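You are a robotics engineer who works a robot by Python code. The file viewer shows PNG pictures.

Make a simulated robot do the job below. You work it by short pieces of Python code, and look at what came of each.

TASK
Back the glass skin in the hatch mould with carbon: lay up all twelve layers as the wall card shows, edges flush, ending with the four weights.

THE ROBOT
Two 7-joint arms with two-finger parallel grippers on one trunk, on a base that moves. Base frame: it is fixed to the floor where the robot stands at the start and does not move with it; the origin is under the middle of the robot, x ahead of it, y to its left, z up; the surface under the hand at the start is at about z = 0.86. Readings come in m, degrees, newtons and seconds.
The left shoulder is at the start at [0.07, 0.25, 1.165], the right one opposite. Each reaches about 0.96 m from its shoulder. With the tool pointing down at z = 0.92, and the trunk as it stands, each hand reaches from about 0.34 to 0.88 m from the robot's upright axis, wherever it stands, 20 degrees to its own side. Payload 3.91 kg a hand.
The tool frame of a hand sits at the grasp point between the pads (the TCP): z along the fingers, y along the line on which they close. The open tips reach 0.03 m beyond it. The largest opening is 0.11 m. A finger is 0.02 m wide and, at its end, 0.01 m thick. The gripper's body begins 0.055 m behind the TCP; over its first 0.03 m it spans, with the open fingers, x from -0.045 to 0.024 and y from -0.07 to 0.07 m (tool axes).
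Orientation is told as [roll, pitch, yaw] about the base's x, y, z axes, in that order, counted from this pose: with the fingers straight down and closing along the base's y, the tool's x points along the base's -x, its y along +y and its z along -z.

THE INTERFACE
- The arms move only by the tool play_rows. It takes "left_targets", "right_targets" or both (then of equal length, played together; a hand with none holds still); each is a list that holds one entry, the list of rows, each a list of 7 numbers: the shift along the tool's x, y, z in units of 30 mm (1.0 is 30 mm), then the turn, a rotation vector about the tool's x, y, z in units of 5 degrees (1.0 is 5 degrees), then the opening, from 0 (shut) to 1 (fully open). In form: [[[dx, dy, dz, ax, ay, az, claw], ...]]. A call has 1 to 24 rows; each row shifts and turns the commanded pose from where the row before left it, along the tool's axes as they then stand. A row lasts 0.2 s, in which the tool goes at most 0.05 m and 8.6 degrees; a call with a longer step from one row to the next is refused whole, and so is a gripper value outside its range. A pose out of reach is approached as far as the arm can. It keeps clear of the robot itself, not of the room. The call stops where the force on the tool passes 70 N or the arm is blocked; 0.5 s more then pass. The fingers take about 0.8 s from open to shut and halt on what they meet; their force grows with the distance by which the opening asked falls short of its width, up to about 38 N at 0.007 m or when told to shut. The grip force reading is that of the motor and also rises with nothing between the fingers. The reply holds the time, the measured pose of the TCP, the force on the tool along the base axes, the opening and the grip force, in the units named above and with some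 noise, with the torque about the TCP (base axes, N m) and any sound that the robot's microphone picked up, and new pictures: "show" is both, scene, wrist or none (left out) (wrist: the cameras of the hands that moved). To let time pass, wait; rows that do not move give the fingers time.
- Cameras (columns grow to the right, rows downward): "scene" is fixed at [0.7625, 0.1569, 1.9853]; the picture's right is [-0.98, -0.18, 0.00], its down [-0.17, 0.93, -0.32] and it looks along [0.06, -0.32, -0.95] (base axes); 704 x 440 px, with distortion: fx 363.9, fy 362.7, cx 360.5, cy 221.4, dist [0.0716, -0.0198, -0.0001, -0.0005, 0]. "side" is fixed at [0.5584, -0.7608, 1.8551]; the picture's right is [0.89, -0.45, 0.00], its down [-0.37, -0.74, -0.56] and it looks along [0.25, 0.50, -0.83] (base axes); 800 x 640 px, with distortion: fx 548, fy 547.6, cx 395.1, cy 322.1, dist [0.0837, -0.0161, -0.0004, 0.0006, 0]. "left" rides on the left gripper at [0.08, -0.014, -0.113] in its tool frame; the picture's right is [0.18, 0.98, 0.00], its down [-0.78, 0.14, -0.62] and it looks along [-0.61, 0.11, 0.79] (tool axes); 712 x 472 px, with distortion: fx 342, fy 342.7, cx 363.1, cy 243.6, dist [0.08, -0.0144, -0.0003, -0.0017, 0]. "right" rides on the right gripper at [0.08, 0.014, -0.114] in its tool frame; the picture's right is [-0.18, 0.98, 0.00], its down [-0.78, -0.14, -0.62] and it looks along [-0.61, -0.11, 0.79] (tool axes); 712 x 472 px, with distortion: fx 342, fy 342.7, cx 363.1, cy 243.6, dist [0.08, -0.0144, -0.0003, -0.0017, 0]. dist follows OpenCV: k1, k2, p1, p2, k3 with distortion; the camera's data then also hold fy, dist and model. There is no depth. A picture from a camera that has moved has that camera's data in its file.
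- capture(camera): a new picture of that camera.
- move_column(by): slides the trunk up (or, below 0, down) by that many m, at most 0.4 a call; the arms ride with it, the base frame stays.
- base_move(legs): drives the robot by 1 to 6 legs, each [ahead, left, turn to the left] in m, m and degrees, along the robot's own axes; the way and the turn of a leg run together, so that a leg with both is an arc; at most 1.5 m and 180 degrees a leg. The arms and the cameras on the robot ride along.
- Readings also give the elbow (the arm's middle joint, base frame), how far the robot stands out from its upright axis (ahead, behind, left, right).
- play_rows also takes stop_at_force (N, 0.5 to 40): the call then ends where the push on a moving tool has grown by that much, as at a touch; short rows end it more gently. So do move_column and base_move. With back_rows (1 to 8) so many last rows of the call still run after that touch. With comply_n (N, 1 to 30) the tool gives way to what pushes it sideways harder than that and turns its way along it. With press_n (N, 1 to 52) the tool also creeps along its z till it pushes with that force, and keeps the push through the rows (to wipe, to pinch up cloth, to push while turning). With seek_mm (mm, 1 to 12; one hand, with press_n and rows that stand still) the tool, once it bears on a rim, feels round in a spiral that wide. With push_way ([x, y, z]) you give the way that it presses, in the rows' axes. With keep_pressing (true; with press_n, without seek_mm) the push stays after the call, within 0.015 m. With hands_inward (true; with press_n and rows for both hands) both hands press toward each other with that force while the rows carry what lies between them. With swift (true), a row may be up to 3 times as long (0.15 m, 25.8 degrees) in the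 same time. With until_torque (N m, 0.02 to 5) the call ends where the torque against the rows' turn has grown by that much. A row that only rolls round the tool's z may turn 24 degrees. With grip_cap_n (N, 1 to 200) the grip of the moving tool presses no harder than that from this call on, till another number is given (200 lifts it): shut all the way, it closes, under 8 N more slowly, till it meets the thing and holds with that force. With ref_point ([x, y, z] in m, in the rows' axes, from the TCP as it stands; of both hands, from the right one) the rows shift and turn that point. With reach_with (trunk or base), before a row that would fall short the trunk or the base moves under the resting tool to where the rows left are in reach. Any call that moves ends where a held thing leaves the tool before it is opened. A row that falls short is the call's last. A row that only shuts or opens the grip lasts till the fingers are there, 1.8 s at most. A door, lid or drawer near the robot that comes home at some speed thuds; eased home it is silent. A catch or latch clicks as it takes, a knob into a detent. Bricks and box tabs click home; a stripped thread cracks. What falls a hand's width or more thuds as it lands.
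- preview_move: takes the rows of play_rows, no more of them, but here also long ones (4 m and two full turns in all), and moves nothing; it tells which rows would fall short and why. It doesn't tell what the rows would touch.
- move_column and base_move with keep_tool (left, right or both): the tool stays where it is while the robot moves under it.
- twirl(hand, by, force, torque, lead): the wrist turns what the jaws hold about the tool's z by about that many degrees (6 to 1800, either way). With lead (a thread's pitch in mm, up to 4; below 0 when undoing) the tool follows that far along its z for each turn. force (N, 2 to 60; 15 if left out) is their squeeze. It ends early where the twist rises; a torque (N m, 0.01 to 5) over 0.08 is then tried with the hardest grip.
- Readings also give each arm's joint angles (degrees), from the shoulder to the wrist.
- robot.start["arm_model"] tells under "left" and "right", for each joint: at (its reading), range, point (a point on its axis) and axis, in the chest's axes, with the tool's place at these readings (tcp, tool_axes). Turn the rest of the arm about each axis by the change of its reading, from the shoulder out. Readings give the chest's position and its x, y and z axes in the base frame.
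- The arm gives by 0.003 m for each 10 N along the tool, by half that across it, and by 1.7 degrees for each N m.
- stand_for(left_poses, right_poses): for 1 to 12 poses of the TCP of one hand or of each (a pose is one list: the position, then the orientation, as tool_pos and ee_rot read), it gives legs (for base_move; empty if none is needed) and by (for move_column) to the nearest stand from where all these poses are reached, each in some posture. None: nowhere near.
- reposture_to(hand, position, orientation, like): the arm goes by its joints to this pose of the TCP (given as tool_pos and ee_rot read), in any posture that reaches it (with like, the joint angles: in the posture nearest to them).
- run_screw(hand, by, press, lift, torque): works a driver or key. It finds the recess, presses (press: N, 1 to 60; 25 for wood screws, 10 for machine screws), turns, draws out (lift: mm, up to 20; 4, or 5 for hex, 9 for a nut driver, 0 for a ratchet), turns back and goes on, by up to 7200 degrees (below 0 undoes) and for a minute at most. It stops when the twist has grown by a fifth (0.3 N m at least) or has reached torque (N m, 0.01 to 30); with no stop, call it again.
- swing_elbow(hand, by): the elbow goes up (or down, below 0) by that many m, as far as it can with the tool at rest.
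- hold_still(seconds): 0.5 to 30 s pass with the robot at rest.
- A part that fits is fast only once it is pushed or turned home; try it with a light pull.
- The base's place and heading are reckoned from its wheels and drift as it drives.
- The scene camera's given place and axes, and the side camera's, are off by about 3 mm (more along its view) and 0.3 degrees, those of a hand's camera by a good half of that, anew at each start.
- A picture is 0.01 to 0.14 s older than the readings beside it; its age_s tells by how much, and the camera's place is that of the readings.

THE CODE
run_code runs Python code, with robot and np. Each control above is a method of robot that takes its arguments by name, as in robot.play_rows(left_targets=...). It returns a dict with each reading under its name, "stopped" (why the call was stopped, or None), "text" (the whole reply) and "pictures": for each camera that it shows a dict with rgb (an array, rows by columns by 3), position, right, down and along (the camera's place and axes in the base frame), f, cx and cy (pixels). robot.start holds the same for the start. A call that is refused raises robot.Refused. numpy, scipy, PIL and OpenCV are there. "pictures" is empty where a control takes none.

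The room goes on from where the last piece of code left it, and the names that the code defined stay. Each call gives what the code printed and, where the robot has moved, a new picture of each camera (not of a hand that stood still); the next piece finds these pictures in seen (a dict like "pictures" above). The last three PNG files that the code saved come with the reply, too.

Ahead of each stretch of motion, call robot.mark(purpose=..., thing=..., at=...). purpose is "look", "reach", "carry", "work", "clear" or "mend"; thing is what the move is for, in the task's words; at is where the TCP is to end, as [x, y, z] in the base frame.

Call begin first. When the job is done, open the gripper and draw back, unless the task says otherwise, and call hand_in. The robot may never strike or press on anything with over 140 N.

Request:
begin()

```text
The code runs in /workdir/runs/start0.
time_s: 0.0
left_tool_pos: [0.4833, 0.1289, 1.1117]
left_ee_rot: [0.1, 0.1, -0.1]
left_ft_force: [-0.1, -0.6, -0.4]
left_wrist_torque: [-0.02, -0.02, 0.02]
left_width: 0.11
left_grasp_force: 0.1
left_joint angles: [85.7, 34.2, -62.5, 115.0, -82.4, 114.2, -98.4]
left_elbow: [0.4105, 0.4613, 1.1494]
right_tool_pos: [0.5018, -0.3504, 1.105]
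right_ee_rot: [-0.1, 0.1, 0.0]
right_ft_force: [0.3, -0.4, -0.8]
right_wrist_torque: [0.01, -0.03, 0.0]
right_width: 0.1099
right_grasp_force: 0.0
right_joint angles: [78.9, 62.1, -54.8, 113.2, 95.2, -115.2, 50.7]
right_elbow: [0.2715, -0.5954, 1.1364]
trunk travel left (down, up): [-0.6, 0.34]
robot x, y, heading: [-0.0015, 0.0012, 0.0]
stands out: [0.559, 0.29, 0.54, 0.68]
chest position: [0.0045, -0.0013, 1.1636]
chest axes: [[1.0, 0.0, -0.0037], [0.0, 1.0, 0.0008], [0.0037, -0.0008, 1.0]]
at 0 s; pictures: scene, right, left, side
```

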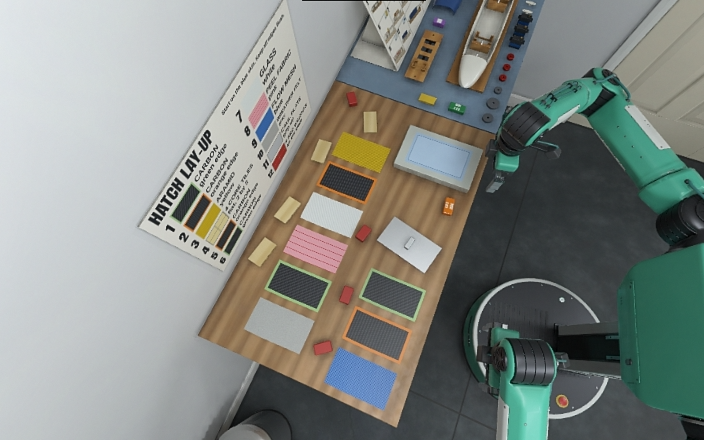

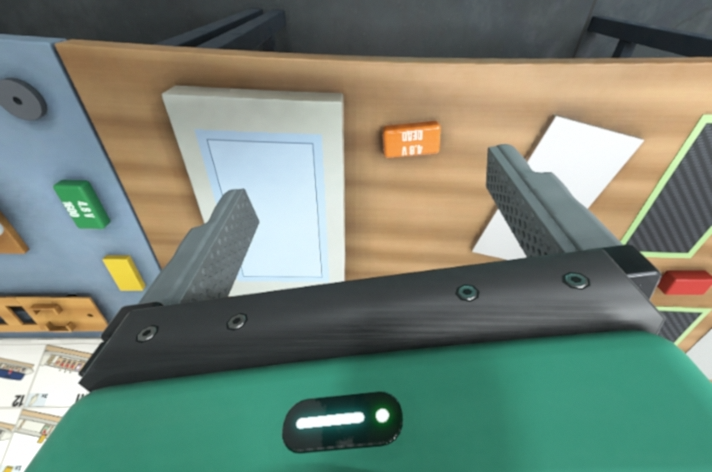

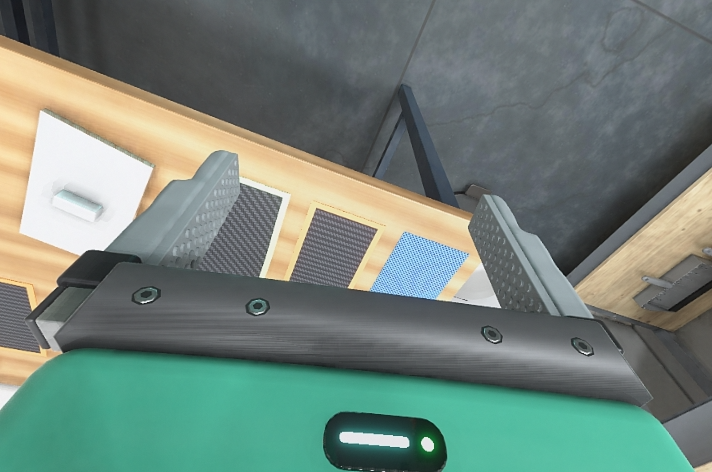

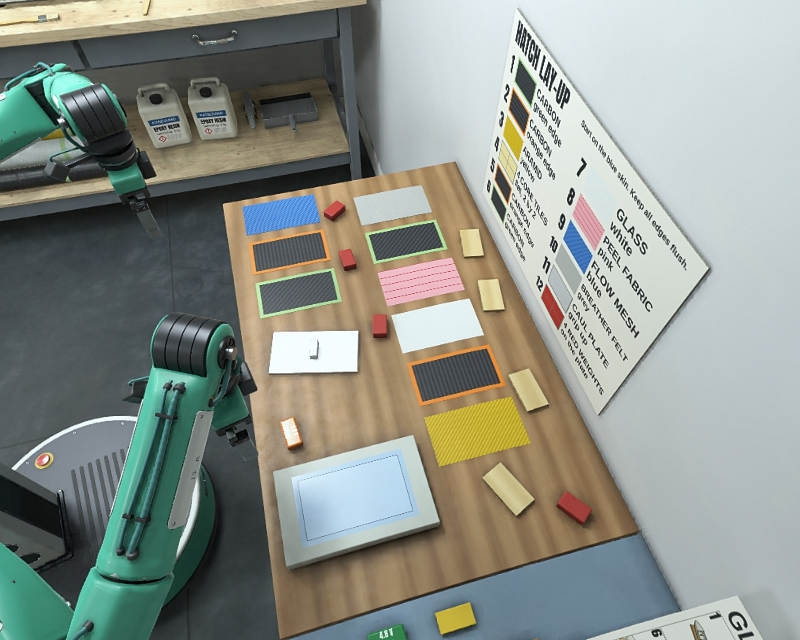

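```python
import cv2, json
from PIL import Image
S=robot.start
print(S.keys())
for k,v in S['pictures'].items():
    print(k,{a:(b if a!='rgb' else b.shape) for a,b in v.items()})
print(S['arm_model'])
def save(name,img): Image.fromarray(img).save(name)
side=S['pictures']['side']['rgb']; scene=S['pictures']['scene']['rgb']
save('a.png',cv2.resize(side[0:430,470:720],None,fx=3.5,fy=3.5,interpolation=cv2.INTER_CUBIC))
save('b.png',cv2.resize(np.ascontiguousarray(scene[0:290,130:330]),None,fx=5,fy=5,interpolation=cv2.INTER_CUBIC))
```

```text
dict_keys(['stopped', 'text', 'time_s', 'left_tool_pos', 'left_ee_rot', 'left_ft_force', 'left_wrist_torque', 'left_width', 'left_grasp_force', 'left_joint angles', 'left_elbow', 'right_tool_pos', 'right_ee_rot', 'right_ft_force', 'right_wrist_torque', 'right_width', 'right_grasp_force', 'right_joint angles', 'right_elbow', 'trunk travel left (down, up)', 'robot x, y, heading', 'stands out', 'chest position', 'chest axes', 'pictures', 'arm_model'])
scene {'position': array([0.7625, 0.1569, 1.9853]), 'right': array([-0.9828, -0.1844,  0.    ]), 'down': array([-0.1746,  0.9302, -0.323 ]), 'along': array([ 0.0596, -0.3175, -0.9464]), 'f': 363.9, 'cx': 360.5, 'cy': 221.4, 'fy': 362.7, 'dist': array([ 0.0716, -0.0198, -0.0001, -0.0005,  0.    ]), 'model': 'radial', 'age_s': 0.042, 'rgb': (440, 704, 3)}
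right {'position': array([ 0.4227, -0.3375,  1.2178]), 'right': array([1.793e-01, 9.838e-01, 3.000e-04]), 'down': array([ 0.7755, -0.1416,  0.6154]), 'along': array([ 0.6054, -0.1101, -0.7882]), 'f': 342.0, 'cx': 363.1, 'cy': 243.6, 'fy': 342.7, 'dist': array([ 0.08  , -0.0144, -0.0003, -0.0017,  0.    ]), 'model': 'radial', 'age_s': 0.035, 'rgb': (472, 712, 3)}
left {'position': array([0.4038, 0.1156, 1.2245]), 'right': array([-0.1773,  0.9842,  0.0019]), 'down': array([0.7772, 0.1389, 0.6137]), 'along': array([ 0.6037,  0.1103, -0.7895]), 'f': 342.0, 'cx': 363.1, 'cy': 243.6, 'fy': 342.7, 'dist': array([ 0.08  , -0.0144, -0.0003, -0.0017,  0.    ]), 'model': 'radial', 'age_s': 0.046, 'rgb': (472, 712, 3)}
side {'position': array([ 0.5584, -0.7608,  1.8551]), 'right': array([ 0.8931, -0.4499,  0.    ]), 'down': array([-0.3737, -0.7418, -0.5569]), 'along': array([ 0.2506,  0.4973, -0.8306]), 'f': 548.0, 'cx': 395.1, 'cy': 322.1, 'fy': 547.6, 'dist': array([ 0.0837, -0.0161, -0.0004,  0.0006,  0.    ]), 'model': 'radial', 'age_s': 0.051, 'rgb': (640, 800, 3)}
{'left': {'at': [85.73, 34.17, -62.48, 115.01, -82.4, 114.19, -98.41], 'range': [[-66.0, 170.0], [-23.0, 147.0], [-147.0, 147.0], [2.0, 144.0], [-164.0, 164.0], [-115.0, 115.0], [-172.0, 172.0]], 'point': [[0.0657, 0.1753, 0.0004], [0.0657, 0.2509, 0.0004], [0.1647, 0.3183, -0.0067], [0.4064, 0.4609, -0.0147], [0.4414, 0.358, 0.0365], [0.4743, 0.131, 0.14], [0.4746, 0.131, 0.085]], 'axis': [[0.0, -1.0, 0.0008], [0.0708, 0.0008, 0.9975], [-0.8253, -0.5616, 0.059], [0.196, -0.383, -0.9027], [-0.1309, 0.9021, -0.4112], [0.9892, 0.1464, 0.0063], [-0.0064, 0.0006, 1.0]], 'slides': [False, False, False, False, False, False, False], 'tcp': [0.4755, 0.1309, -0.05], 'tool_axes': [[-1.0, -0.0001, -0.0064], [0.0, 1.0, -0.0006],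 [0.0064, -0.0006, -1.0]]}, 'right': {'at': [78.87, 62.08, -54.84, 113.21, 95.24, -115.18, 50.67], 'range': [[-66.0, 170.0], [-23.0, 147.0], [-147.0, 147.0], [2.0, 144.0], [-164.0, 164.0], [-115.0, 115.0], [-172.0, 172.0]], 'point': [[0.0657, -0.1735, 0.0007], [0.0657, -0.2491, 0.0008], [0.1209, -0.3551, -0.0098], [0.266, -0.5949, -0.0259], [0.3485, -0.5252, 0.0266], [0.4921, -0.349, 0.1344], [0.4925, -0.349, 0.0794]], 'axis': [[0.0, -1.0, 0.0008], [-0.1894, -0.0008, -0.9819], [0.4598, -0.8837, -0.088], [-0.3448, -0.269, 0.8993], [0.5709, 0.7004, 0.4284], [0.7735, -0.6338, 0.0055], [0.0063, -0.0009, -1.0]], 'slides': [False, False, False, False, False, False, False], 'tcp': [0.4933, -0.3491, -0.0556], 'tool_axes': [[-1.0, 0.0, -0.0063], [0.0, 1.0, -0.0009], [0.0063, -0.0009, -1.0]]}}
at 0 s; pictures: a.png, b.png
```

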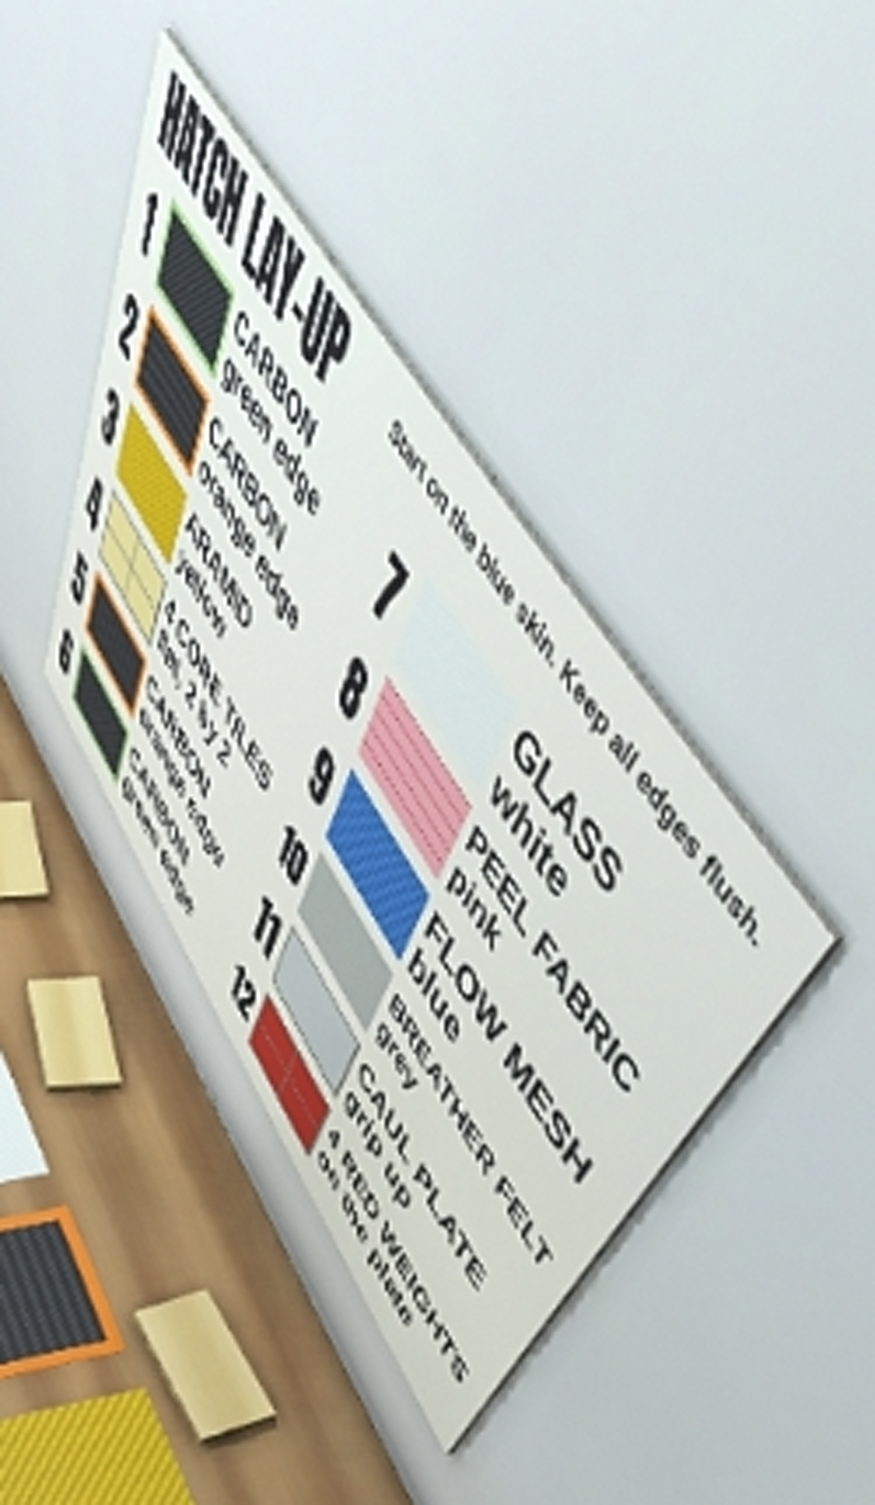

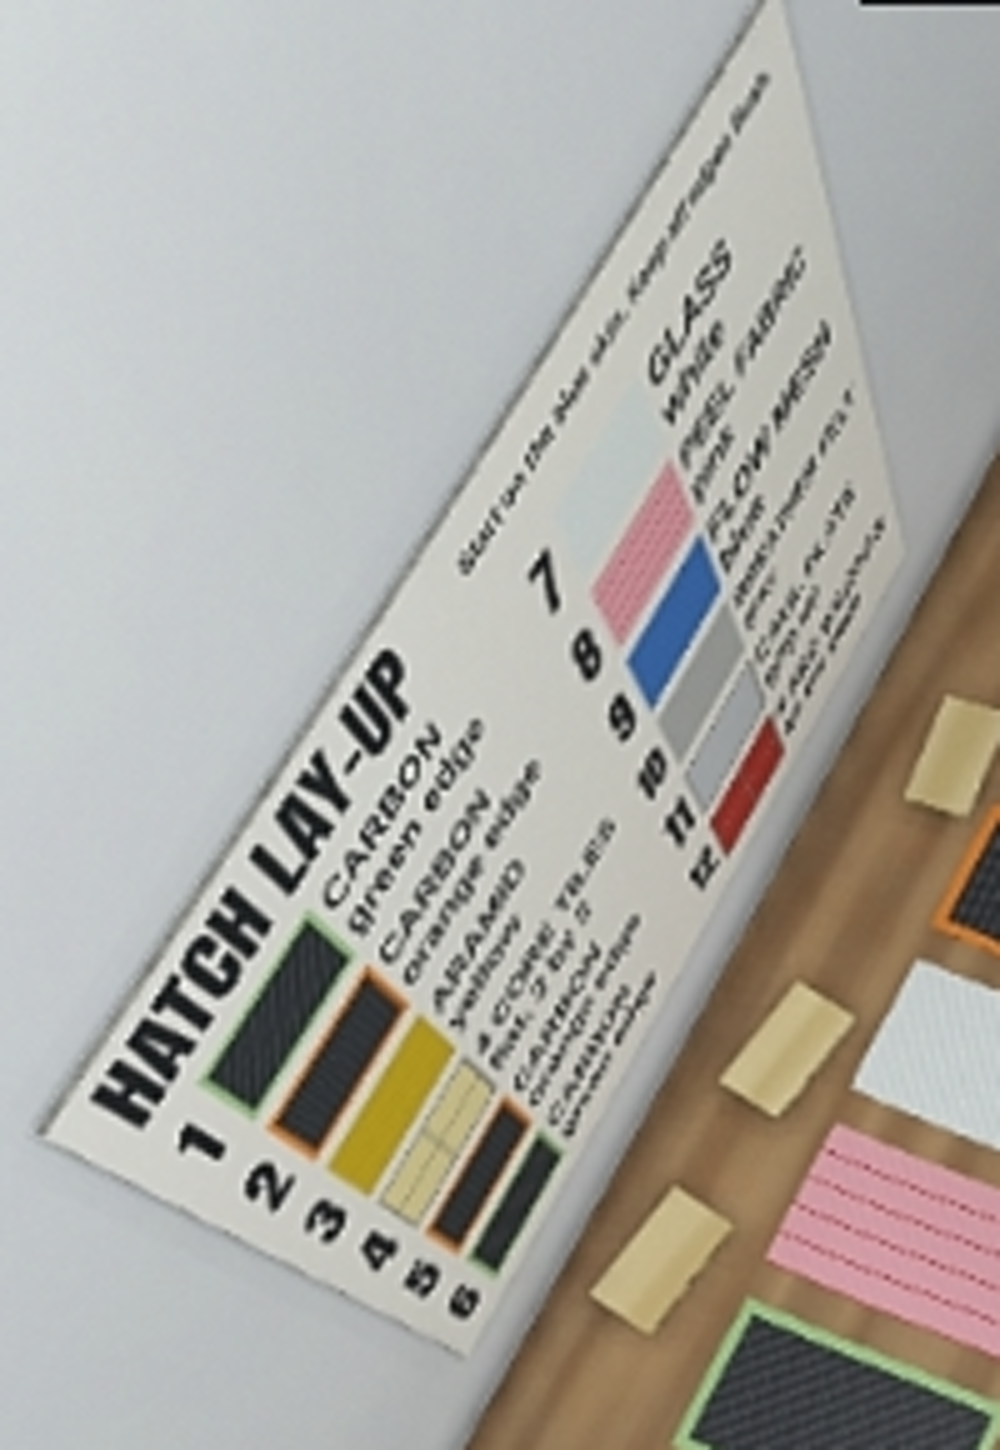

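```python
def proj(c,P):
    P=np.asarray(P,float); d=P-c['position']
    x=d@c['right']; y=d@c['down']; z=d@c['along']
    a=x/z;b=y/z;r2=a*a+b*b;k1,k2,p1,p2,k3=c['dist']
    s=1+k1*r2+k2*r2**2+k3*r2**3
    u=a*s+2*p1*a*b+p2*(r2+2*a*a); v=b*s+p1*(r2+2*b*b)+2*p2*a*b
    return np.stack([c['f']*u+c['cx'],c['fy']*v+c['cy']],-1)
def ray(c,uv):
    uv=np.asarray(uv,float).reshape(-1,1,2)
    K=np.array([[c['f'],0,c['cx']],[0,c['fy'],c['cy']],[0,0,1]])
    n=cv2.undistortPointsIter(uv,K,np.asarray(c['dist'],float),None,None,(3,50,1e-9)).reshape(-1,2)
    return n[:,:1]*c['right']+n[:,1:]*c['down']+c['along']
def onz(c,uv,z):
    d=ray(c,uv); t=(z-c['position'][2])/d[:,2]
    return c['position']+d*t[:,None]
def tri(obs):
    A=np.zeros((3,3));b=np.zeros(3)
    for c,uv in obs:
        d=ray(c,uv)[0];d/=np.linalg.norm(d);M=np.eye(3)-np.outer(d,d);A+=M;b+=M@c['position']
    p=np.linalg.solve(A,b)
    return p,[np.round(proj(c,p)-np.array(uv),1) for c,uv in obs]
def ortho(c,x0,x1,y0,y1,z,res=0.001,grid=0.05,rgb=None):
    # picture: up = +x, left = +y
    xs=np.arange(x1,x0,-res); ys=np.arange(y1,y0,-res)
    X,Y=np.meshgrid(xs,ys,indexing='ij'); P=np.stack([X,Y,np.full_like(X,z)],-1)
    uv=proj(c,P).astype(np.float32)
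    im=cv2.remap(c['rgb'] if rgb is None else rgb,uv[...,0],uv[...,1],cv2.INTER_CUBIC)
    d=P-c['position']; zz=d@c['along']; bad=(zz<=0)|(np.hypot(d@c['right'],d@c['down'])/np.maximum(zz,1e-6)>1.6)
    im[bad]=0
    if grid:
        ov=im.copy()
        for x in np.arange(np.ceil(x0/grid)*grid,x1,grid):
            r=int(round((x1-x)/res)); cv2.line(ov,(0,r),(im.shape[1],r),(0,255,255),1); cv2.putText(im,'%.2f'%x,(2,r-2),0,0.4,(255,0,0),1);cv2.putText(ov,'%.2f'%x,(2,r-2),0,0.4,(255,0,0),1)
        for y in np.arange(np.ceil(y0/grid)*grid,y1,grid):
            q=int(round((y1-y)/res)); cv2.line(ov,(q,0),(q,im.shape[0]),(0,255,255),1); cv2.putText(im,'%.2f'%y,(q+2,12),0,0.4,(255,0,0),1);cv2.putText(ov,'%.2f'%y,(q+2,12),0,0.4,(255,0,0),1)
        im=cv2.addWeighted(im,0.75,ov,0.25,0)
    return im
P0=S['pictures']
save('a.png',ortho(P0['side'],0.4,1.35,-0.8,0.55,0.86,0.001))
save('b.png',ortho(P0['scene'],0.4,1.35,-0.8,0.55,0.86,0.001))
save('c.png',ortho(P0['right'],0.4,1.35,-0.8,0.55,0.86,0.001))
```

```text
at 0 s; pictures: a.png, b.png, c.png
```

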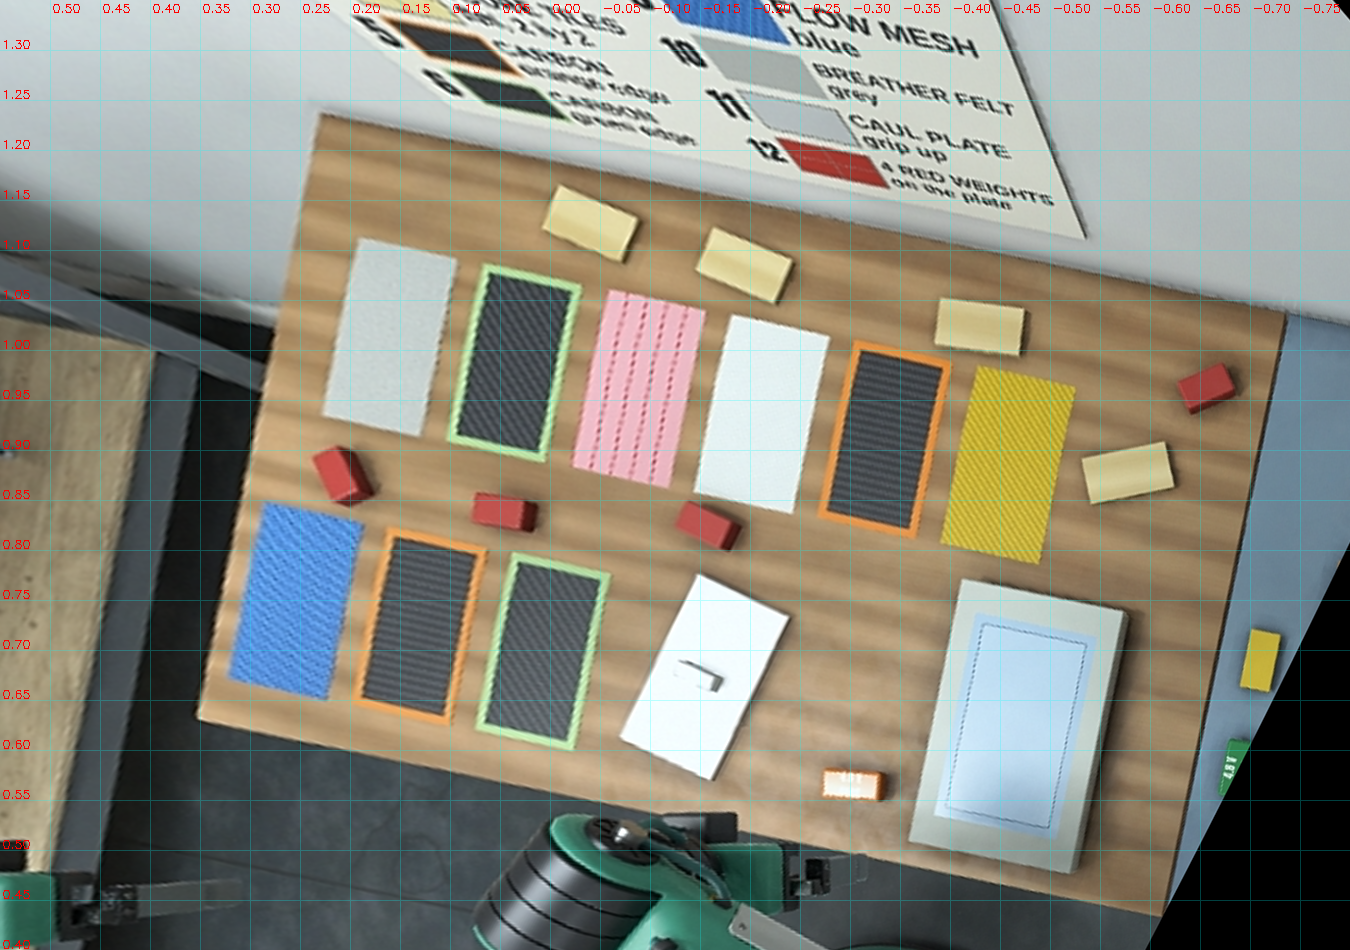

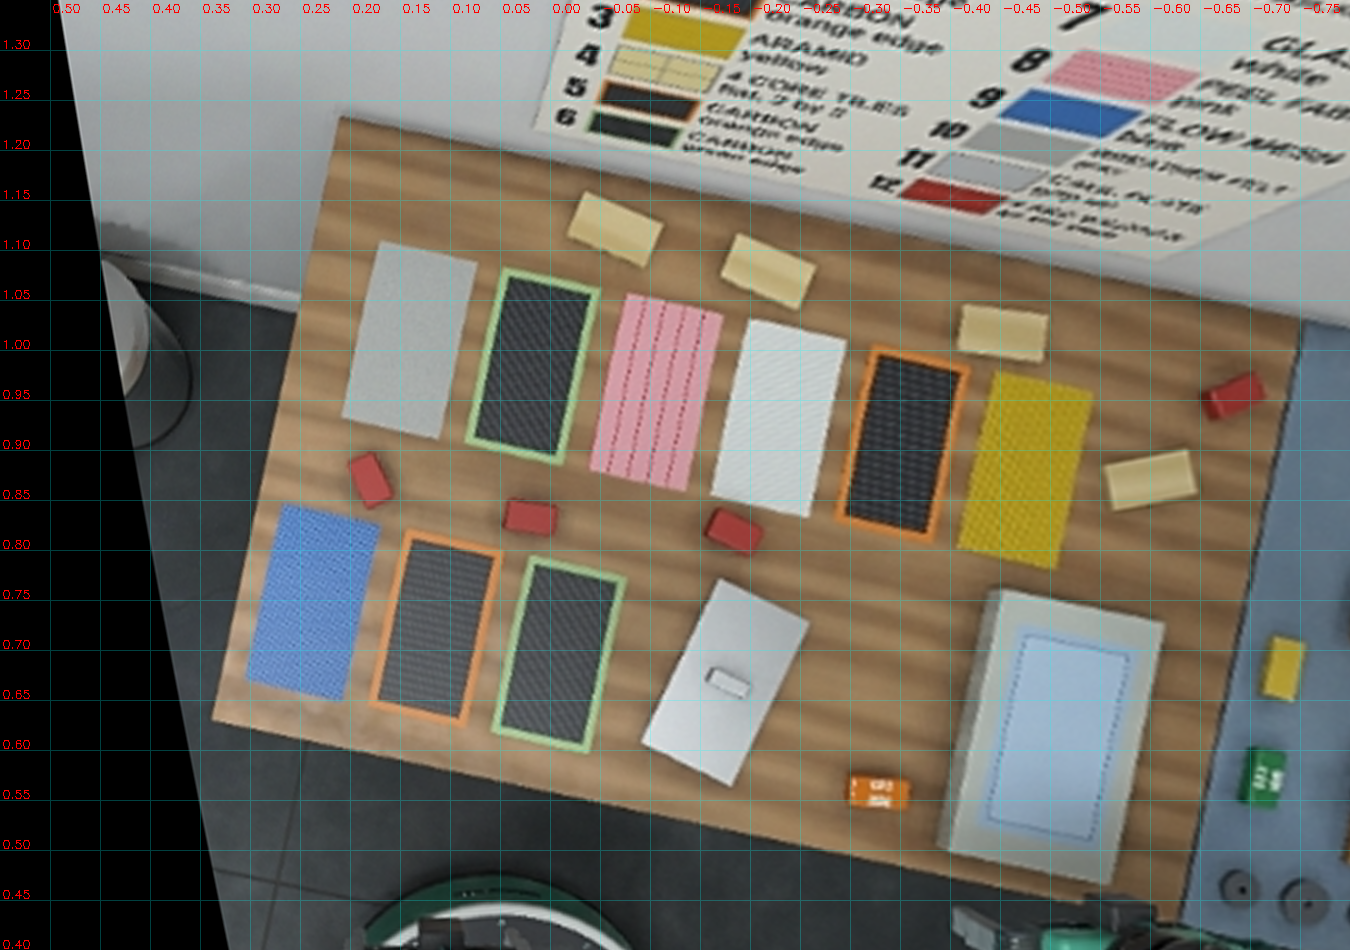

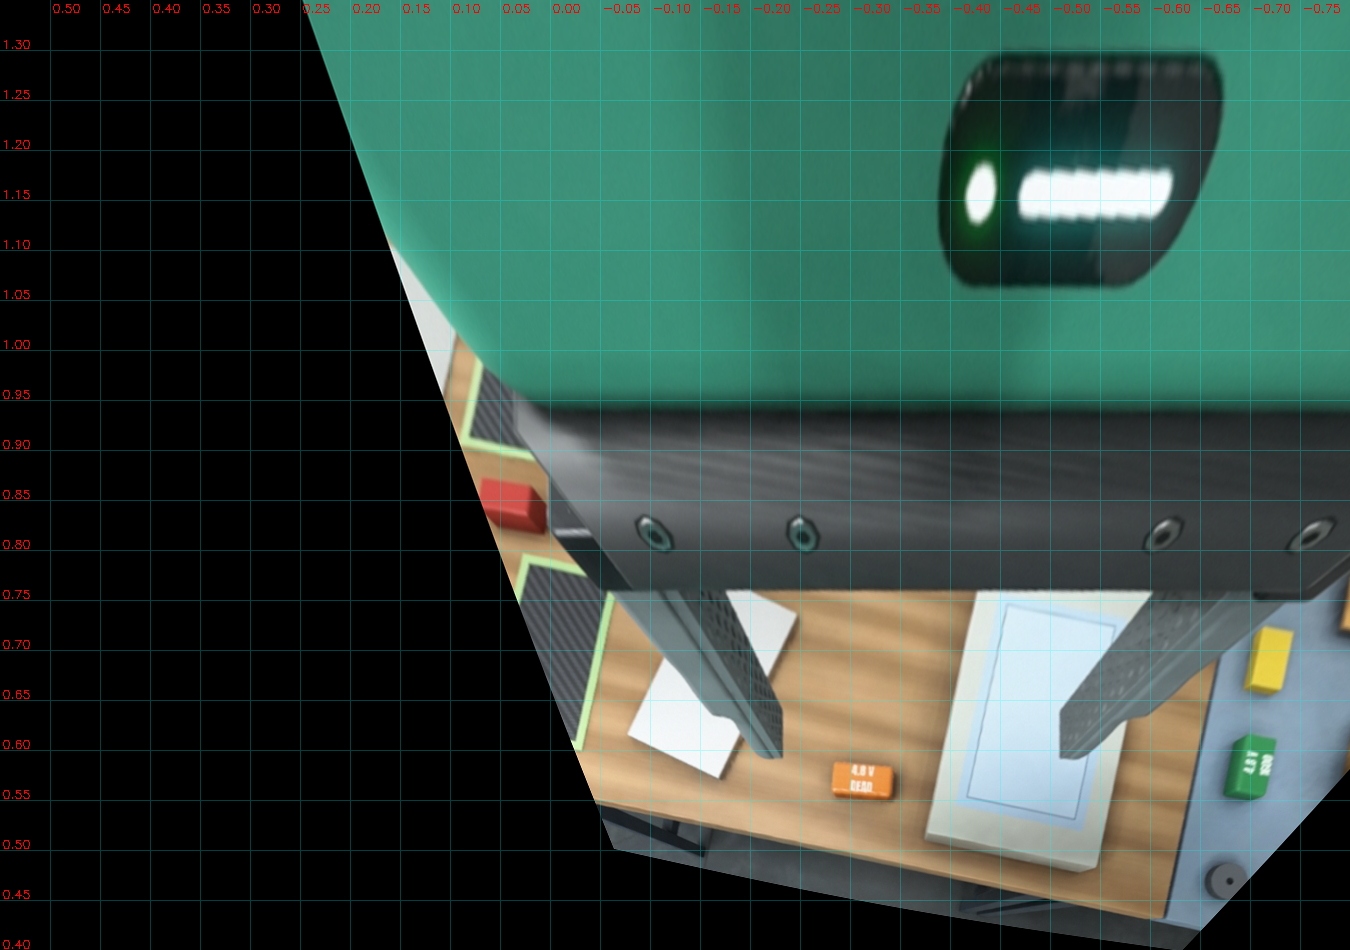

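```python
def cap(cam,n=6):
    acc=None
    for i in range(n):
        r=robot.capture(camera=cam); c=r['pictures'][cam]
        acc=c['rgb'].astype(np.float32) if acc is None else acc+c['rgb']
    c=dict(c); c['rgb']=np.clip(acc/n+0.5,0,255).astype(np.uint8); return c
C0={k:cap(k,8) for k in ['side','scene','right','left']}
def zoom(c,u0,u1,v0,v1,s=4):
    return cv2.resize(np.ascontiguousarray(c['rgb'][v0:v1,u0:u1]),None,fx=s,fy=s,interpolation=cv2.INTER_CUBIC)
save('a.png',zoom(C0['side'],260,620,330,590,4))
save('b.png',zoom(C0['side'],220,540,160,400,4))
save('c.png',zoom(C0['scene'],230,500,80,290,5))
```

```text
at 0 s; pictures: a.png, b.png, c.png
```

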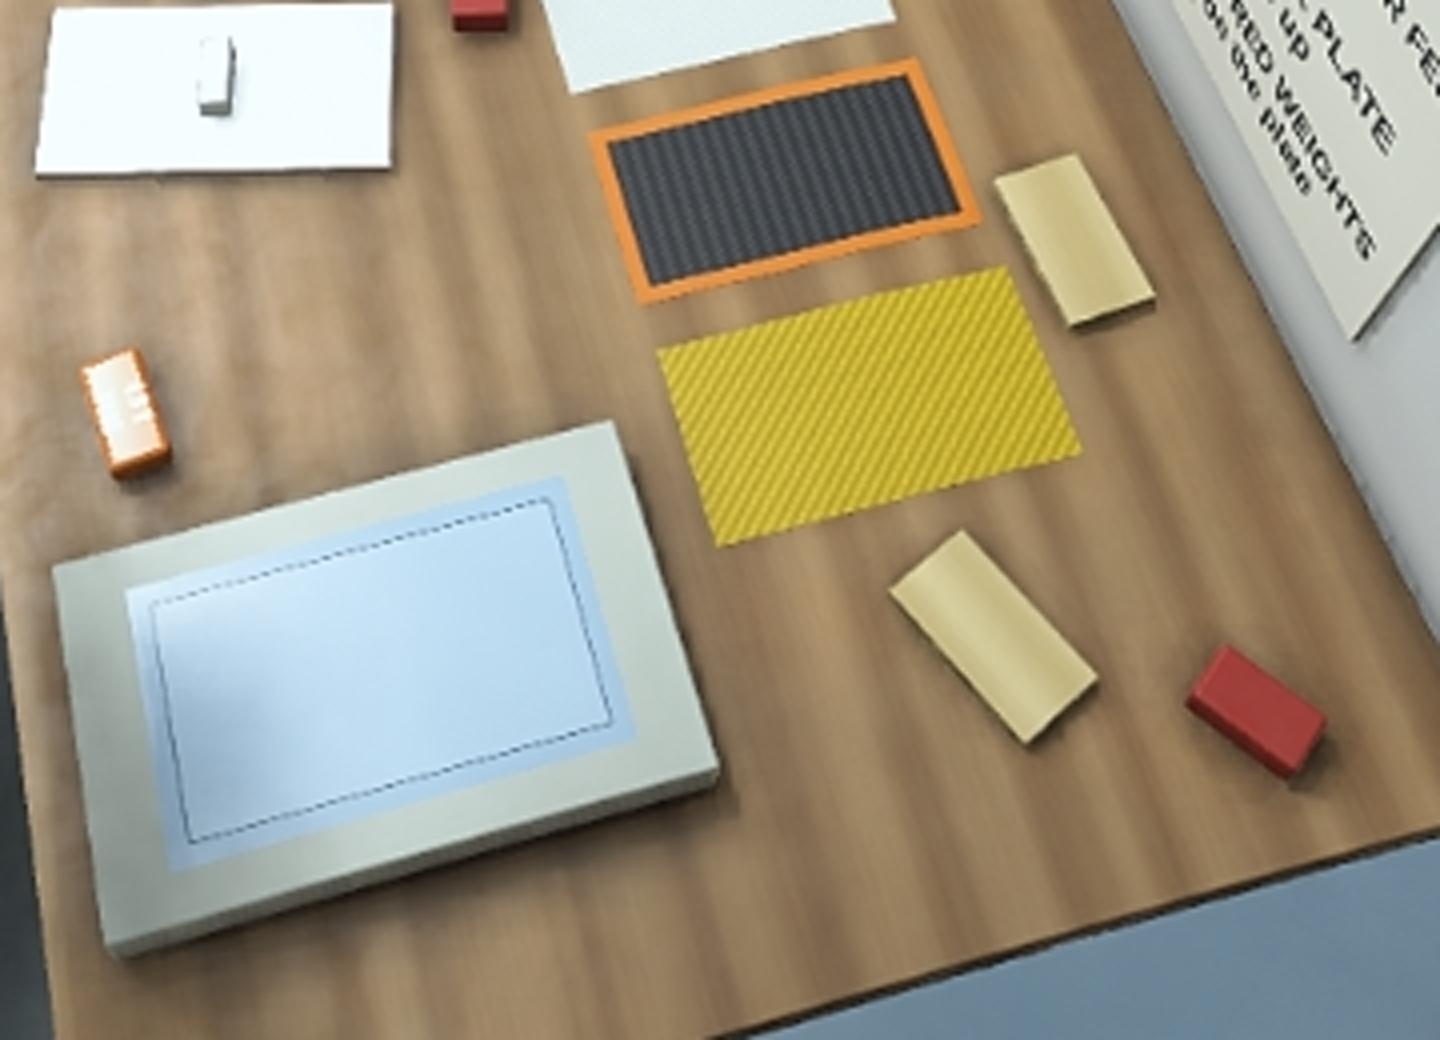

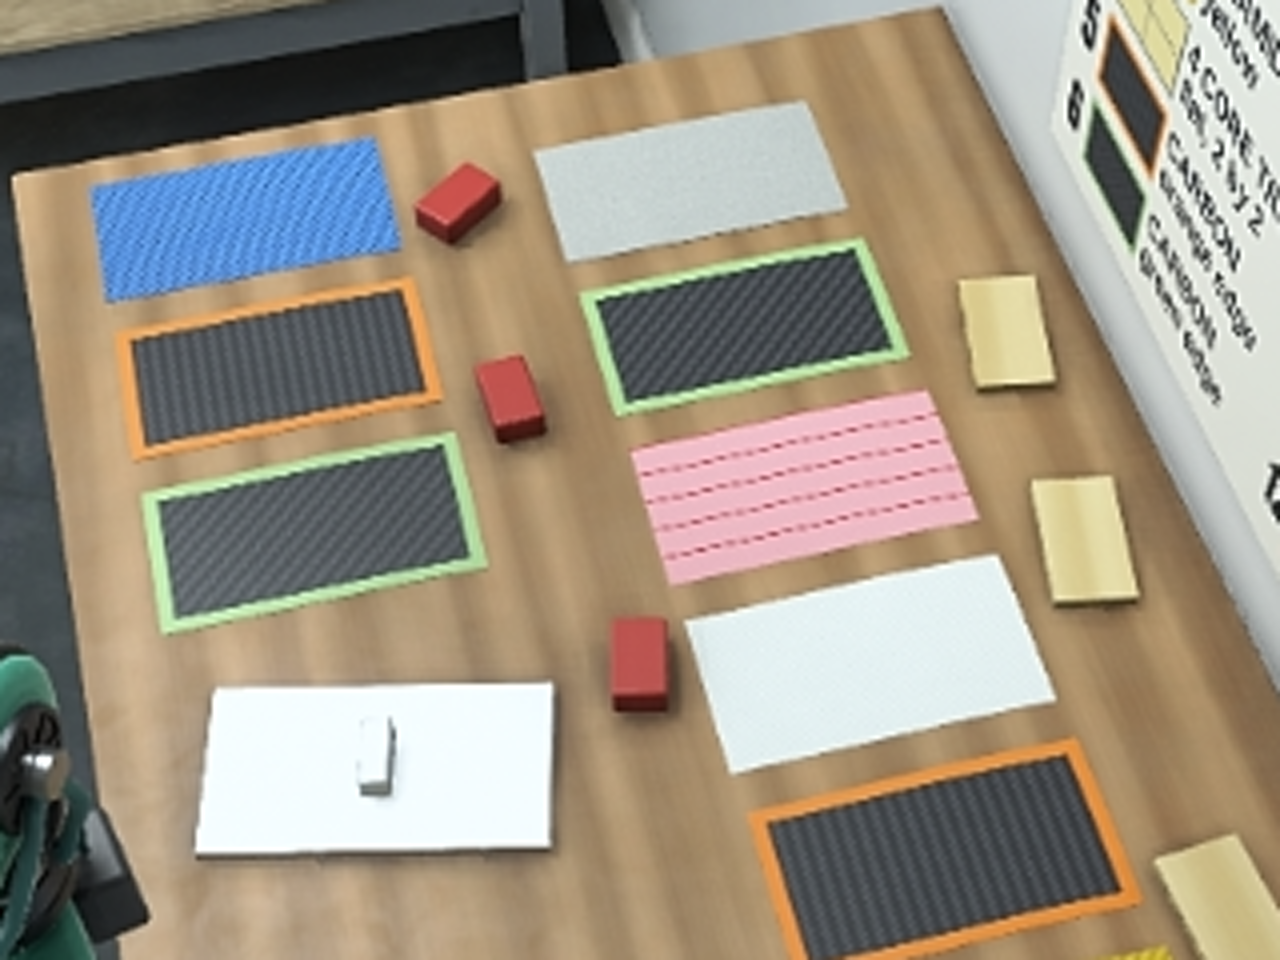

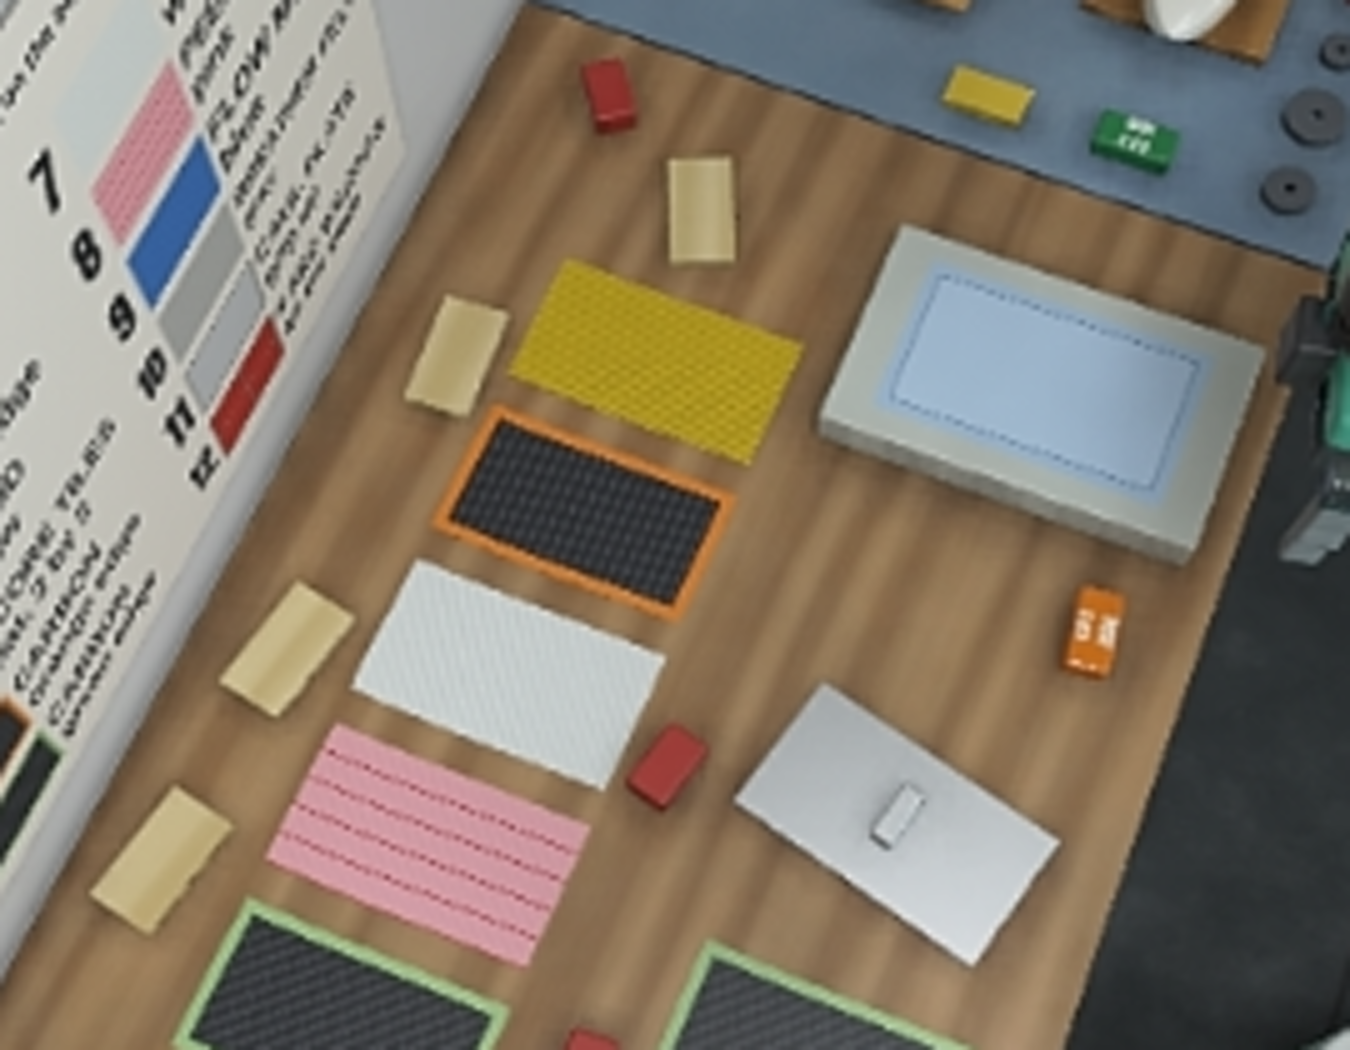

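```python
from scipy.ndimage import map_coordinates, gaussian_filter1d
from scipy.optimize import least_squares
def samp(c,P):
    uv=proj(c,P); im=c['rgb'].astype(np.float32)
    return np.stack([map_coordinates(im[...,k],[uv[...,1],uv[...,0]],order=1,mode='nearest') for k in range(3)],-1)
def edge(c,a,b,z,w=0.005,mode='grad',f0=0.1,f1=0.9,n=8):
    a=np.array(a[:2]);b=np.array(b[:2]);t=(b-a)/np.linalg.norm(b-a);nn=np.array([t[1],-t[0]])
    s=np.arange(-w-0.003,w+0.003,0.00025);pts=[]
    fs=np.linspace(f0,f1,n+1)
    for i in range(n):
        ff=np.linspace(fs[i],fs[i+1],12)
        Q=a+ff[:,None,None]*(b-a)+s[None,:,None]*nn
        pr=samp(c,np.concatenate([Q,np.full(Q.shape[:2]+(1,),z)],-1)).mean(0)
        if mode=='grad': g=np.linalg.norm(gaussian_filter1d(pr,3,axis=0,order=1,mode='nearest'),axis=1)
        else: g=gaussian_filter1d(pr.sum(1),4,order=2,mode='nearest')
        g[np.abs(s)>w]=0;k=np.argmax(g)
        lo=k;hi=k
        while lo>0 and g[lo-1]>0.6*g[k]: lo-=1
        while hi<len(g)-1 and g[hi+1]>0.6*g[k]: hi+=1
        ww=g[lo:hi+1]-0.6*g[k]
        pts.append([ff.mean(),(ww*s[lo:hi+1]).sum()/ww.sum()])
    pts=np.array(pts)
    r=least_squares(lambda p:p[0]+p[1]*pts[:,0]-pts[:,1],[np.median(pts[:,1]),0],loss='soft_l1',f_scale=0.0003)
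    p=r.x
    return a+p[0]*nn,b+(p[0]+p[1])*nn
def quad(c,cs,z,w=0.004,mode='grad',it=2):
    cs=np.array(cs)[:,:2]
    for _ in range(it):
        L=[edge(c,cs[i],cs[(i+1)%4],z,w,mode) for i in range(4)]
        out=[]
        for i in range(4):
            (a,b),(p,q)=L[i-1],L[i]
            t=np.linalg.solve(np.array([b-a,p-q]).T,p-a); out.append(a+t[0]*(b-a))
        cs=np.array(out); w=min(w,0.003)
    return np.c_[cs,np.full(4,z)]
def px2w(p): return [[1.35-v*0.001,0.55-u*0.001] for u,v in p]
init={'side':{
 'grey':[(359,238),(458,258),(421,436),(322,416)],'greenB':[(483,263),(582,284),(545,462),(446,441)],'pink':[(609,290),(707,310),(670,488),(572,467)],
 'white':[(731,315),(830,336),(793,513),(694,492)],'orangeB':[(854,340),(952,361),(915,538),(817,517)],'yellow':[(977,365),(1076,386),(1039,563),(941,543)],
 'blue':[(265,502),(364,523),(327,700),(228,680)],'orangeA':[(388,527),(487,548),(450,726),(352,705)],'greenA':[(512,552),(611,573),(574,750),(475,730)],
 'line':[(983,623),(1087,644),(1049,828),(946,807)],'mould':[(962,579),(1128,612),(1073,870),(908,838)],'plate':[(698,574),(790,616),(712,778),(620,736)]},
 'scene':{
 'grey':[(380,240),(478,261),(440,438),(342,417)],'greenB':[(503,266),(601,287),(563,464),(465,443)],'pink':[(627,293),(725,314),(687,491),(589,470)],
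 'white':[(749,319),(847,340),(809,517),(711,496)],'orangeB':[(873,345),(971,366),(933,543),(835,521)],'yellow':[(995,371),(1094,392),(1056,569),(957,548)],
 'blue':[(284,504),(382,525),(344,702),(246,681)],'orangeA':[(406,530),(504,551),(466,727),(368,707)],'greenA':[(530,555),(628,577),(590,753),(492,732)],
 'line':[(1025,634),(1129,656),(1091,841),(988,819)],'mould':[(1002,590),(1165,624),(1111,885),(948,850)],'plate':[(720,578),(810,622),(731,786),(641,742)]}}
UV={}
for cam in init:
    for k,p in init[cam].items():
        q=quad(C0[cam],px2w(p),0.86,0.003,'line' if k=='line' else 'grad'); UV[cam,k]=proj(C0[cam],q)
def rectinfo(q):
    q=np.array(q); ctr=q.mean(0); l=((q[0]-q[3])+(q[1]-q[2]))/2; w=((q[0]-q[1])+(q[3]-q[2]))/2
    return 'c %s L %.4f W %.4f angL %.2f angW %.2f'%(np.round(ctr,4),np.linalg.norm(l),np.linalg.norm(w),np.degrees(np.arctan2(l[1],l[0])),np.degrees(np.arctan2(w[1],w[0]))-90)
for k in init['side']:
    q=[tri([(C0[c],UV[c,k][i]) for c in init]) for i in range(4)]
    print(k,rectinfo([a[0] for a in q]),np.round([a[0][2] for a in q],4),q[0][1])
```

```text
grey c [1.0051 0.142  0.881 ] L 0.1781 W 0.0990 angL -11.98 angW -12.72 [0.8816 0.8819 0.8801 0.8803] [array([ 0.4, -0.1]), array([0.3, 0.1])]
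greenB c [0.9799 0.0211 0.88  ] L 0.1780 W 0.0987 angL -12.02 angW -12.72 [0.8809 0.881  0.8793 0.8788] [array([ 0.2, -0.1]), array([0.2, 0.1])]
pink c [ 0.9546 -0.1008  0.8791] L 0.1784 W 0.0974 angL -11.83 angW -12.79 [0.8794 0.8797 0.8787 0.8785] [array([ 0.3, -0.1]), array([0.1, 0.1])]
white c [ 0.9295 -0.2213  0.879 ] L 0.1785 W 0.0994 angL -11.80 angW -12.94 [0.8796 0.8795 0.8787 0.8783] [array([ 0.3, -0.1]), array([0.2, 0.1])]
orangeB c [ 0.9039 -0.3423  0.8803] L 0.1786 W 0.0989 angL -11.85 angW -12.70 [0.881  0.881  0.88   0.8791] [array([ 0.1, -0. ]), array([ 0., -0.])]
yellow c [ 0.8786 -0.4635  0.8807] L 0.1775 W 0.0987 angL -12.02 angW -12.82 [0.8819 0.8816 0.8803 0.879 ] [array([-0.1,  0. ]), array([-0.1, -0.1])]
blue c [0.7475 0.2371 0.8772] L 0.1786 W 0.0993 angL -12.04 angW -12.67 [0.8781 0.8776 0.8759 0.8771] [array([ 0.5, -0.1]), array([0.4, 0.2])]
orangeA c [0.7221 0.116  0.8785] L 0.1790 W 0.0994 angL -12.03 angW -12.98 [0.8785 0.8796 0.8782 0.8775] [array([ 0.4, -0.1]), array([0.3, 0.1])]
greenA c [ 0.6969 -0.0054  0.8777] L 0.1785 W 0.0989 angL -11.94 angW -12.71 [0.8782 0.8786 0.8772 0.8768] [array([ 0.2, -0. ]), array([0.1, 0. ])]
line c [ 0.6205 -0.4794  0.9076] L 0.1797 W 0.1006 angL -11.72 angW -11.86 [0.9073 0.9091 0.9074 0.9067] [array([-0.1,  0. ]), array([-0.1, -0. ])]
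mould c [ 0.6204 -0.48    0.9051] L 0.2569 W 0.1595 angL -12.58 angW -11.44 [0.9063 0.8992 0.9102 0.9047] [array([-0.2,  0.1]), array([-0.1, -0.1])]
plate c [ 0.6703 -0.1681  0.8836] L 0.1778 W 0.0984 angL -25.64 angW -25.77 [0.884  0.8842 0.8829 0.8831] [array([0.1, 0. ]), array([ 0., -0.])]
at 0 s; pictures: none, as the robot has not moved
```

```python
from scipy.spatial.transform import Rotation as Rot
R0=np.diag([-1.,1,-1])
def rpy2R(r): return Rot.from_euler('xyz',r,degrees=True).as_matrix()@R0
def R2rpy(R): return Rot.from_matrix(R@R0).as_euler('xyz',degrees=True)
def rc(r):
    cx,cy,th,L,W=r[:5]; a=np.array([np.cos(th),np.sin(th)]);b=np.array([-a[1],a[0]]);c=np.array([cx,cy])
    return np.array([c+a*L/2+b*W/2,c+a*L/2-b*W/2,c-a*L/2-b*W/2,c-a*L/2+b*W/2])
def adj(c,d,local=False):
    c=dict(c); M=np.array([c['right'],c['down'],c['along']]).T
    U,_,Vt=np.linalg.svd(M); M=U@Vt
    c['position']=c['position']+M@d[:3]; M=M@Rot.from_rotvec(d[3:6]).as_matrix()
    c['right'],c['down'],c['along']=M.T; return c
def edgepts(c,r,z,w=0.004,mode='grad',n=8,mask=None,minG=1.5):
    cs=rc(r);out=[]
    for e in range(4):
        a=cs[e];b=cs[(e+1)%4];t=(b-a)/np.linalg.norm(b-a);nn=np.array([-t[1],t[0]])
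        s=np.arange(-w-0.003,w+0.003,0.00025);fs=np.linspace(0.08,0.92,n+1)
        for i in range(n):
            ff=np.linspace(fs[i],fs[i+1],10)
            Q=a+ff[:,None,None]*(b-a)+s[None,:,None]*nn;Q=np.concatenate([Q,np.full(Q.shape[:2]+(1,),z)],-1)
            uv=proj(c,Q);H,Wd=c['rgb'].shape[:2];d=Q-c['position']
            if (d@c['along']).min()<0.02 or (np.hypot(d@c['right'],d@c['down'])/(d@c['along'])).max()>1.4: continue
            if uv[...,0].min()<1 or uv[...,0].max()>Wd-2 or uv[...,1].min()<1 or uv[...,1].max()>H-2: continue
            if mask is not None and mask[uv[...,1].astype(int),uv[...,0].astype(int)].any(): continue
            pr=samp(c,Q).mean(0)
            if mode=='grad': g=np.linalg.norm(gaussian_filter1d(pr,2.5,axis=0,order=1,mode='nearest'),axis=1)
            else: g=gaussian_filter1d(pr.sum(1),3,order=2,mode='nearest')*8
            g[np.abs(s)>w]=0;k=np.argmax(g)
            if g[k]<minG: continue
            lo=hi=k
            while lo>0 and g[lo-1]>0.6*g[k]: lo-=1
            while hi<len(g)-1 and g[hi+1]>0.6*g[k]: hi+=1
            ww=g[lo:hi+1]-0.6*g[k];so=(ww*s[lo:hi+1]).sum()/ww.sum()
            p=a+ff.mean()*(b-a)+so*nn;out.append([e,*proj(c,np.r_[p,z])])
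    return np.array(out).reshape(-1,3)
def eres(c,r,z,ep):
    cs=rc(r);p=onz(c,ep[:,1:],z)[:,:2];e=ep[:,0].astype(int);a=cs[e];t=cs[(e+1)%4]-a;t/=np.linalg.norm(t,axis=1)[:,None]
    return ((p-a)*np.c_[-t[:,1],t[:,0]]).sum(1)
def handmask(c,pos,rot,width):
    R=rpy2R(rot);m=np.zeros(c['rgb'].shape[:2],np.uint8)
    boxes=[((-0.013,0.013),(s*width/2-0.001*s,s*(width/2+0.013)),(-0.0,0.032)) for s in(1,-1)]+[((-0.015,0.015),(s*width/2-0.001*s,s*(width/2+0.022)),(-0.06,0.012)) for s in(1,-1)]
    for bx in boxes:
        P=np.array([[x,y,z] for x in bx[0] for y in bx[1] for z in bx[2]])@R.T+pos
        cv2.fillConvexPoly(m,cv2.convexHull(proj(c,P).astype(np.int32)),1)
    P=np.array([[0.026,y,-0.053] for y in np.linspace(-0.075,0.075,20)])@R.T+pos
    uv=proj(c,P);cv2.fillPoly(m,[np.r_[uv,[[712,uv[-1,1]+40],[712,472],[0,472],[0,uv[0,1]+40]]].astype(np.int32)],1)
    return m>0
RE={}
for k in init['side']:
    q=np.array([tri([(C0[c],UV[c,k][i]) for c in init])[0] for i in range(4)]);l=(q[0]-q[3]+q[1]-q[2])
    RE[k]=np.array([*q.mean(0)[:2],np.arctan2(l[1],l[0]),0.18,0.10,q[:,2].mean()])
del RE['mould']
OBS=[]
for cam in ['side','scene']:
    for k in RE: OBS.append((cam,k,edgepts(C0[cam],RE[k],RE[k][5],0.003,'line' if k=='line' else 'grad',minG=0.5)))
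ims=[]
for h in ['left','right']:
    m=handmask(C0[h],np.array(S[h+'_tool_pos']),S[h+'_ee_rot'],0.11);im=C0[h]['rgb'].copy();im[m]//=2
    for k in RE:
        r=RE[k].copy();z=r[5]-0.012
        uv=proj(C0[h],np.c_[rc(r),np.full(4,z)]);cv2.polylines(im,[uv.astype(np.int32)],True,(255,0,255),1)
    ims.append(cv2.resize(im,None,fx=2,fy=2))
save('a.png',ims[0]);save('b.png',ims[1])
```

```text
at 0 s; pictures: a.png, b.png
```

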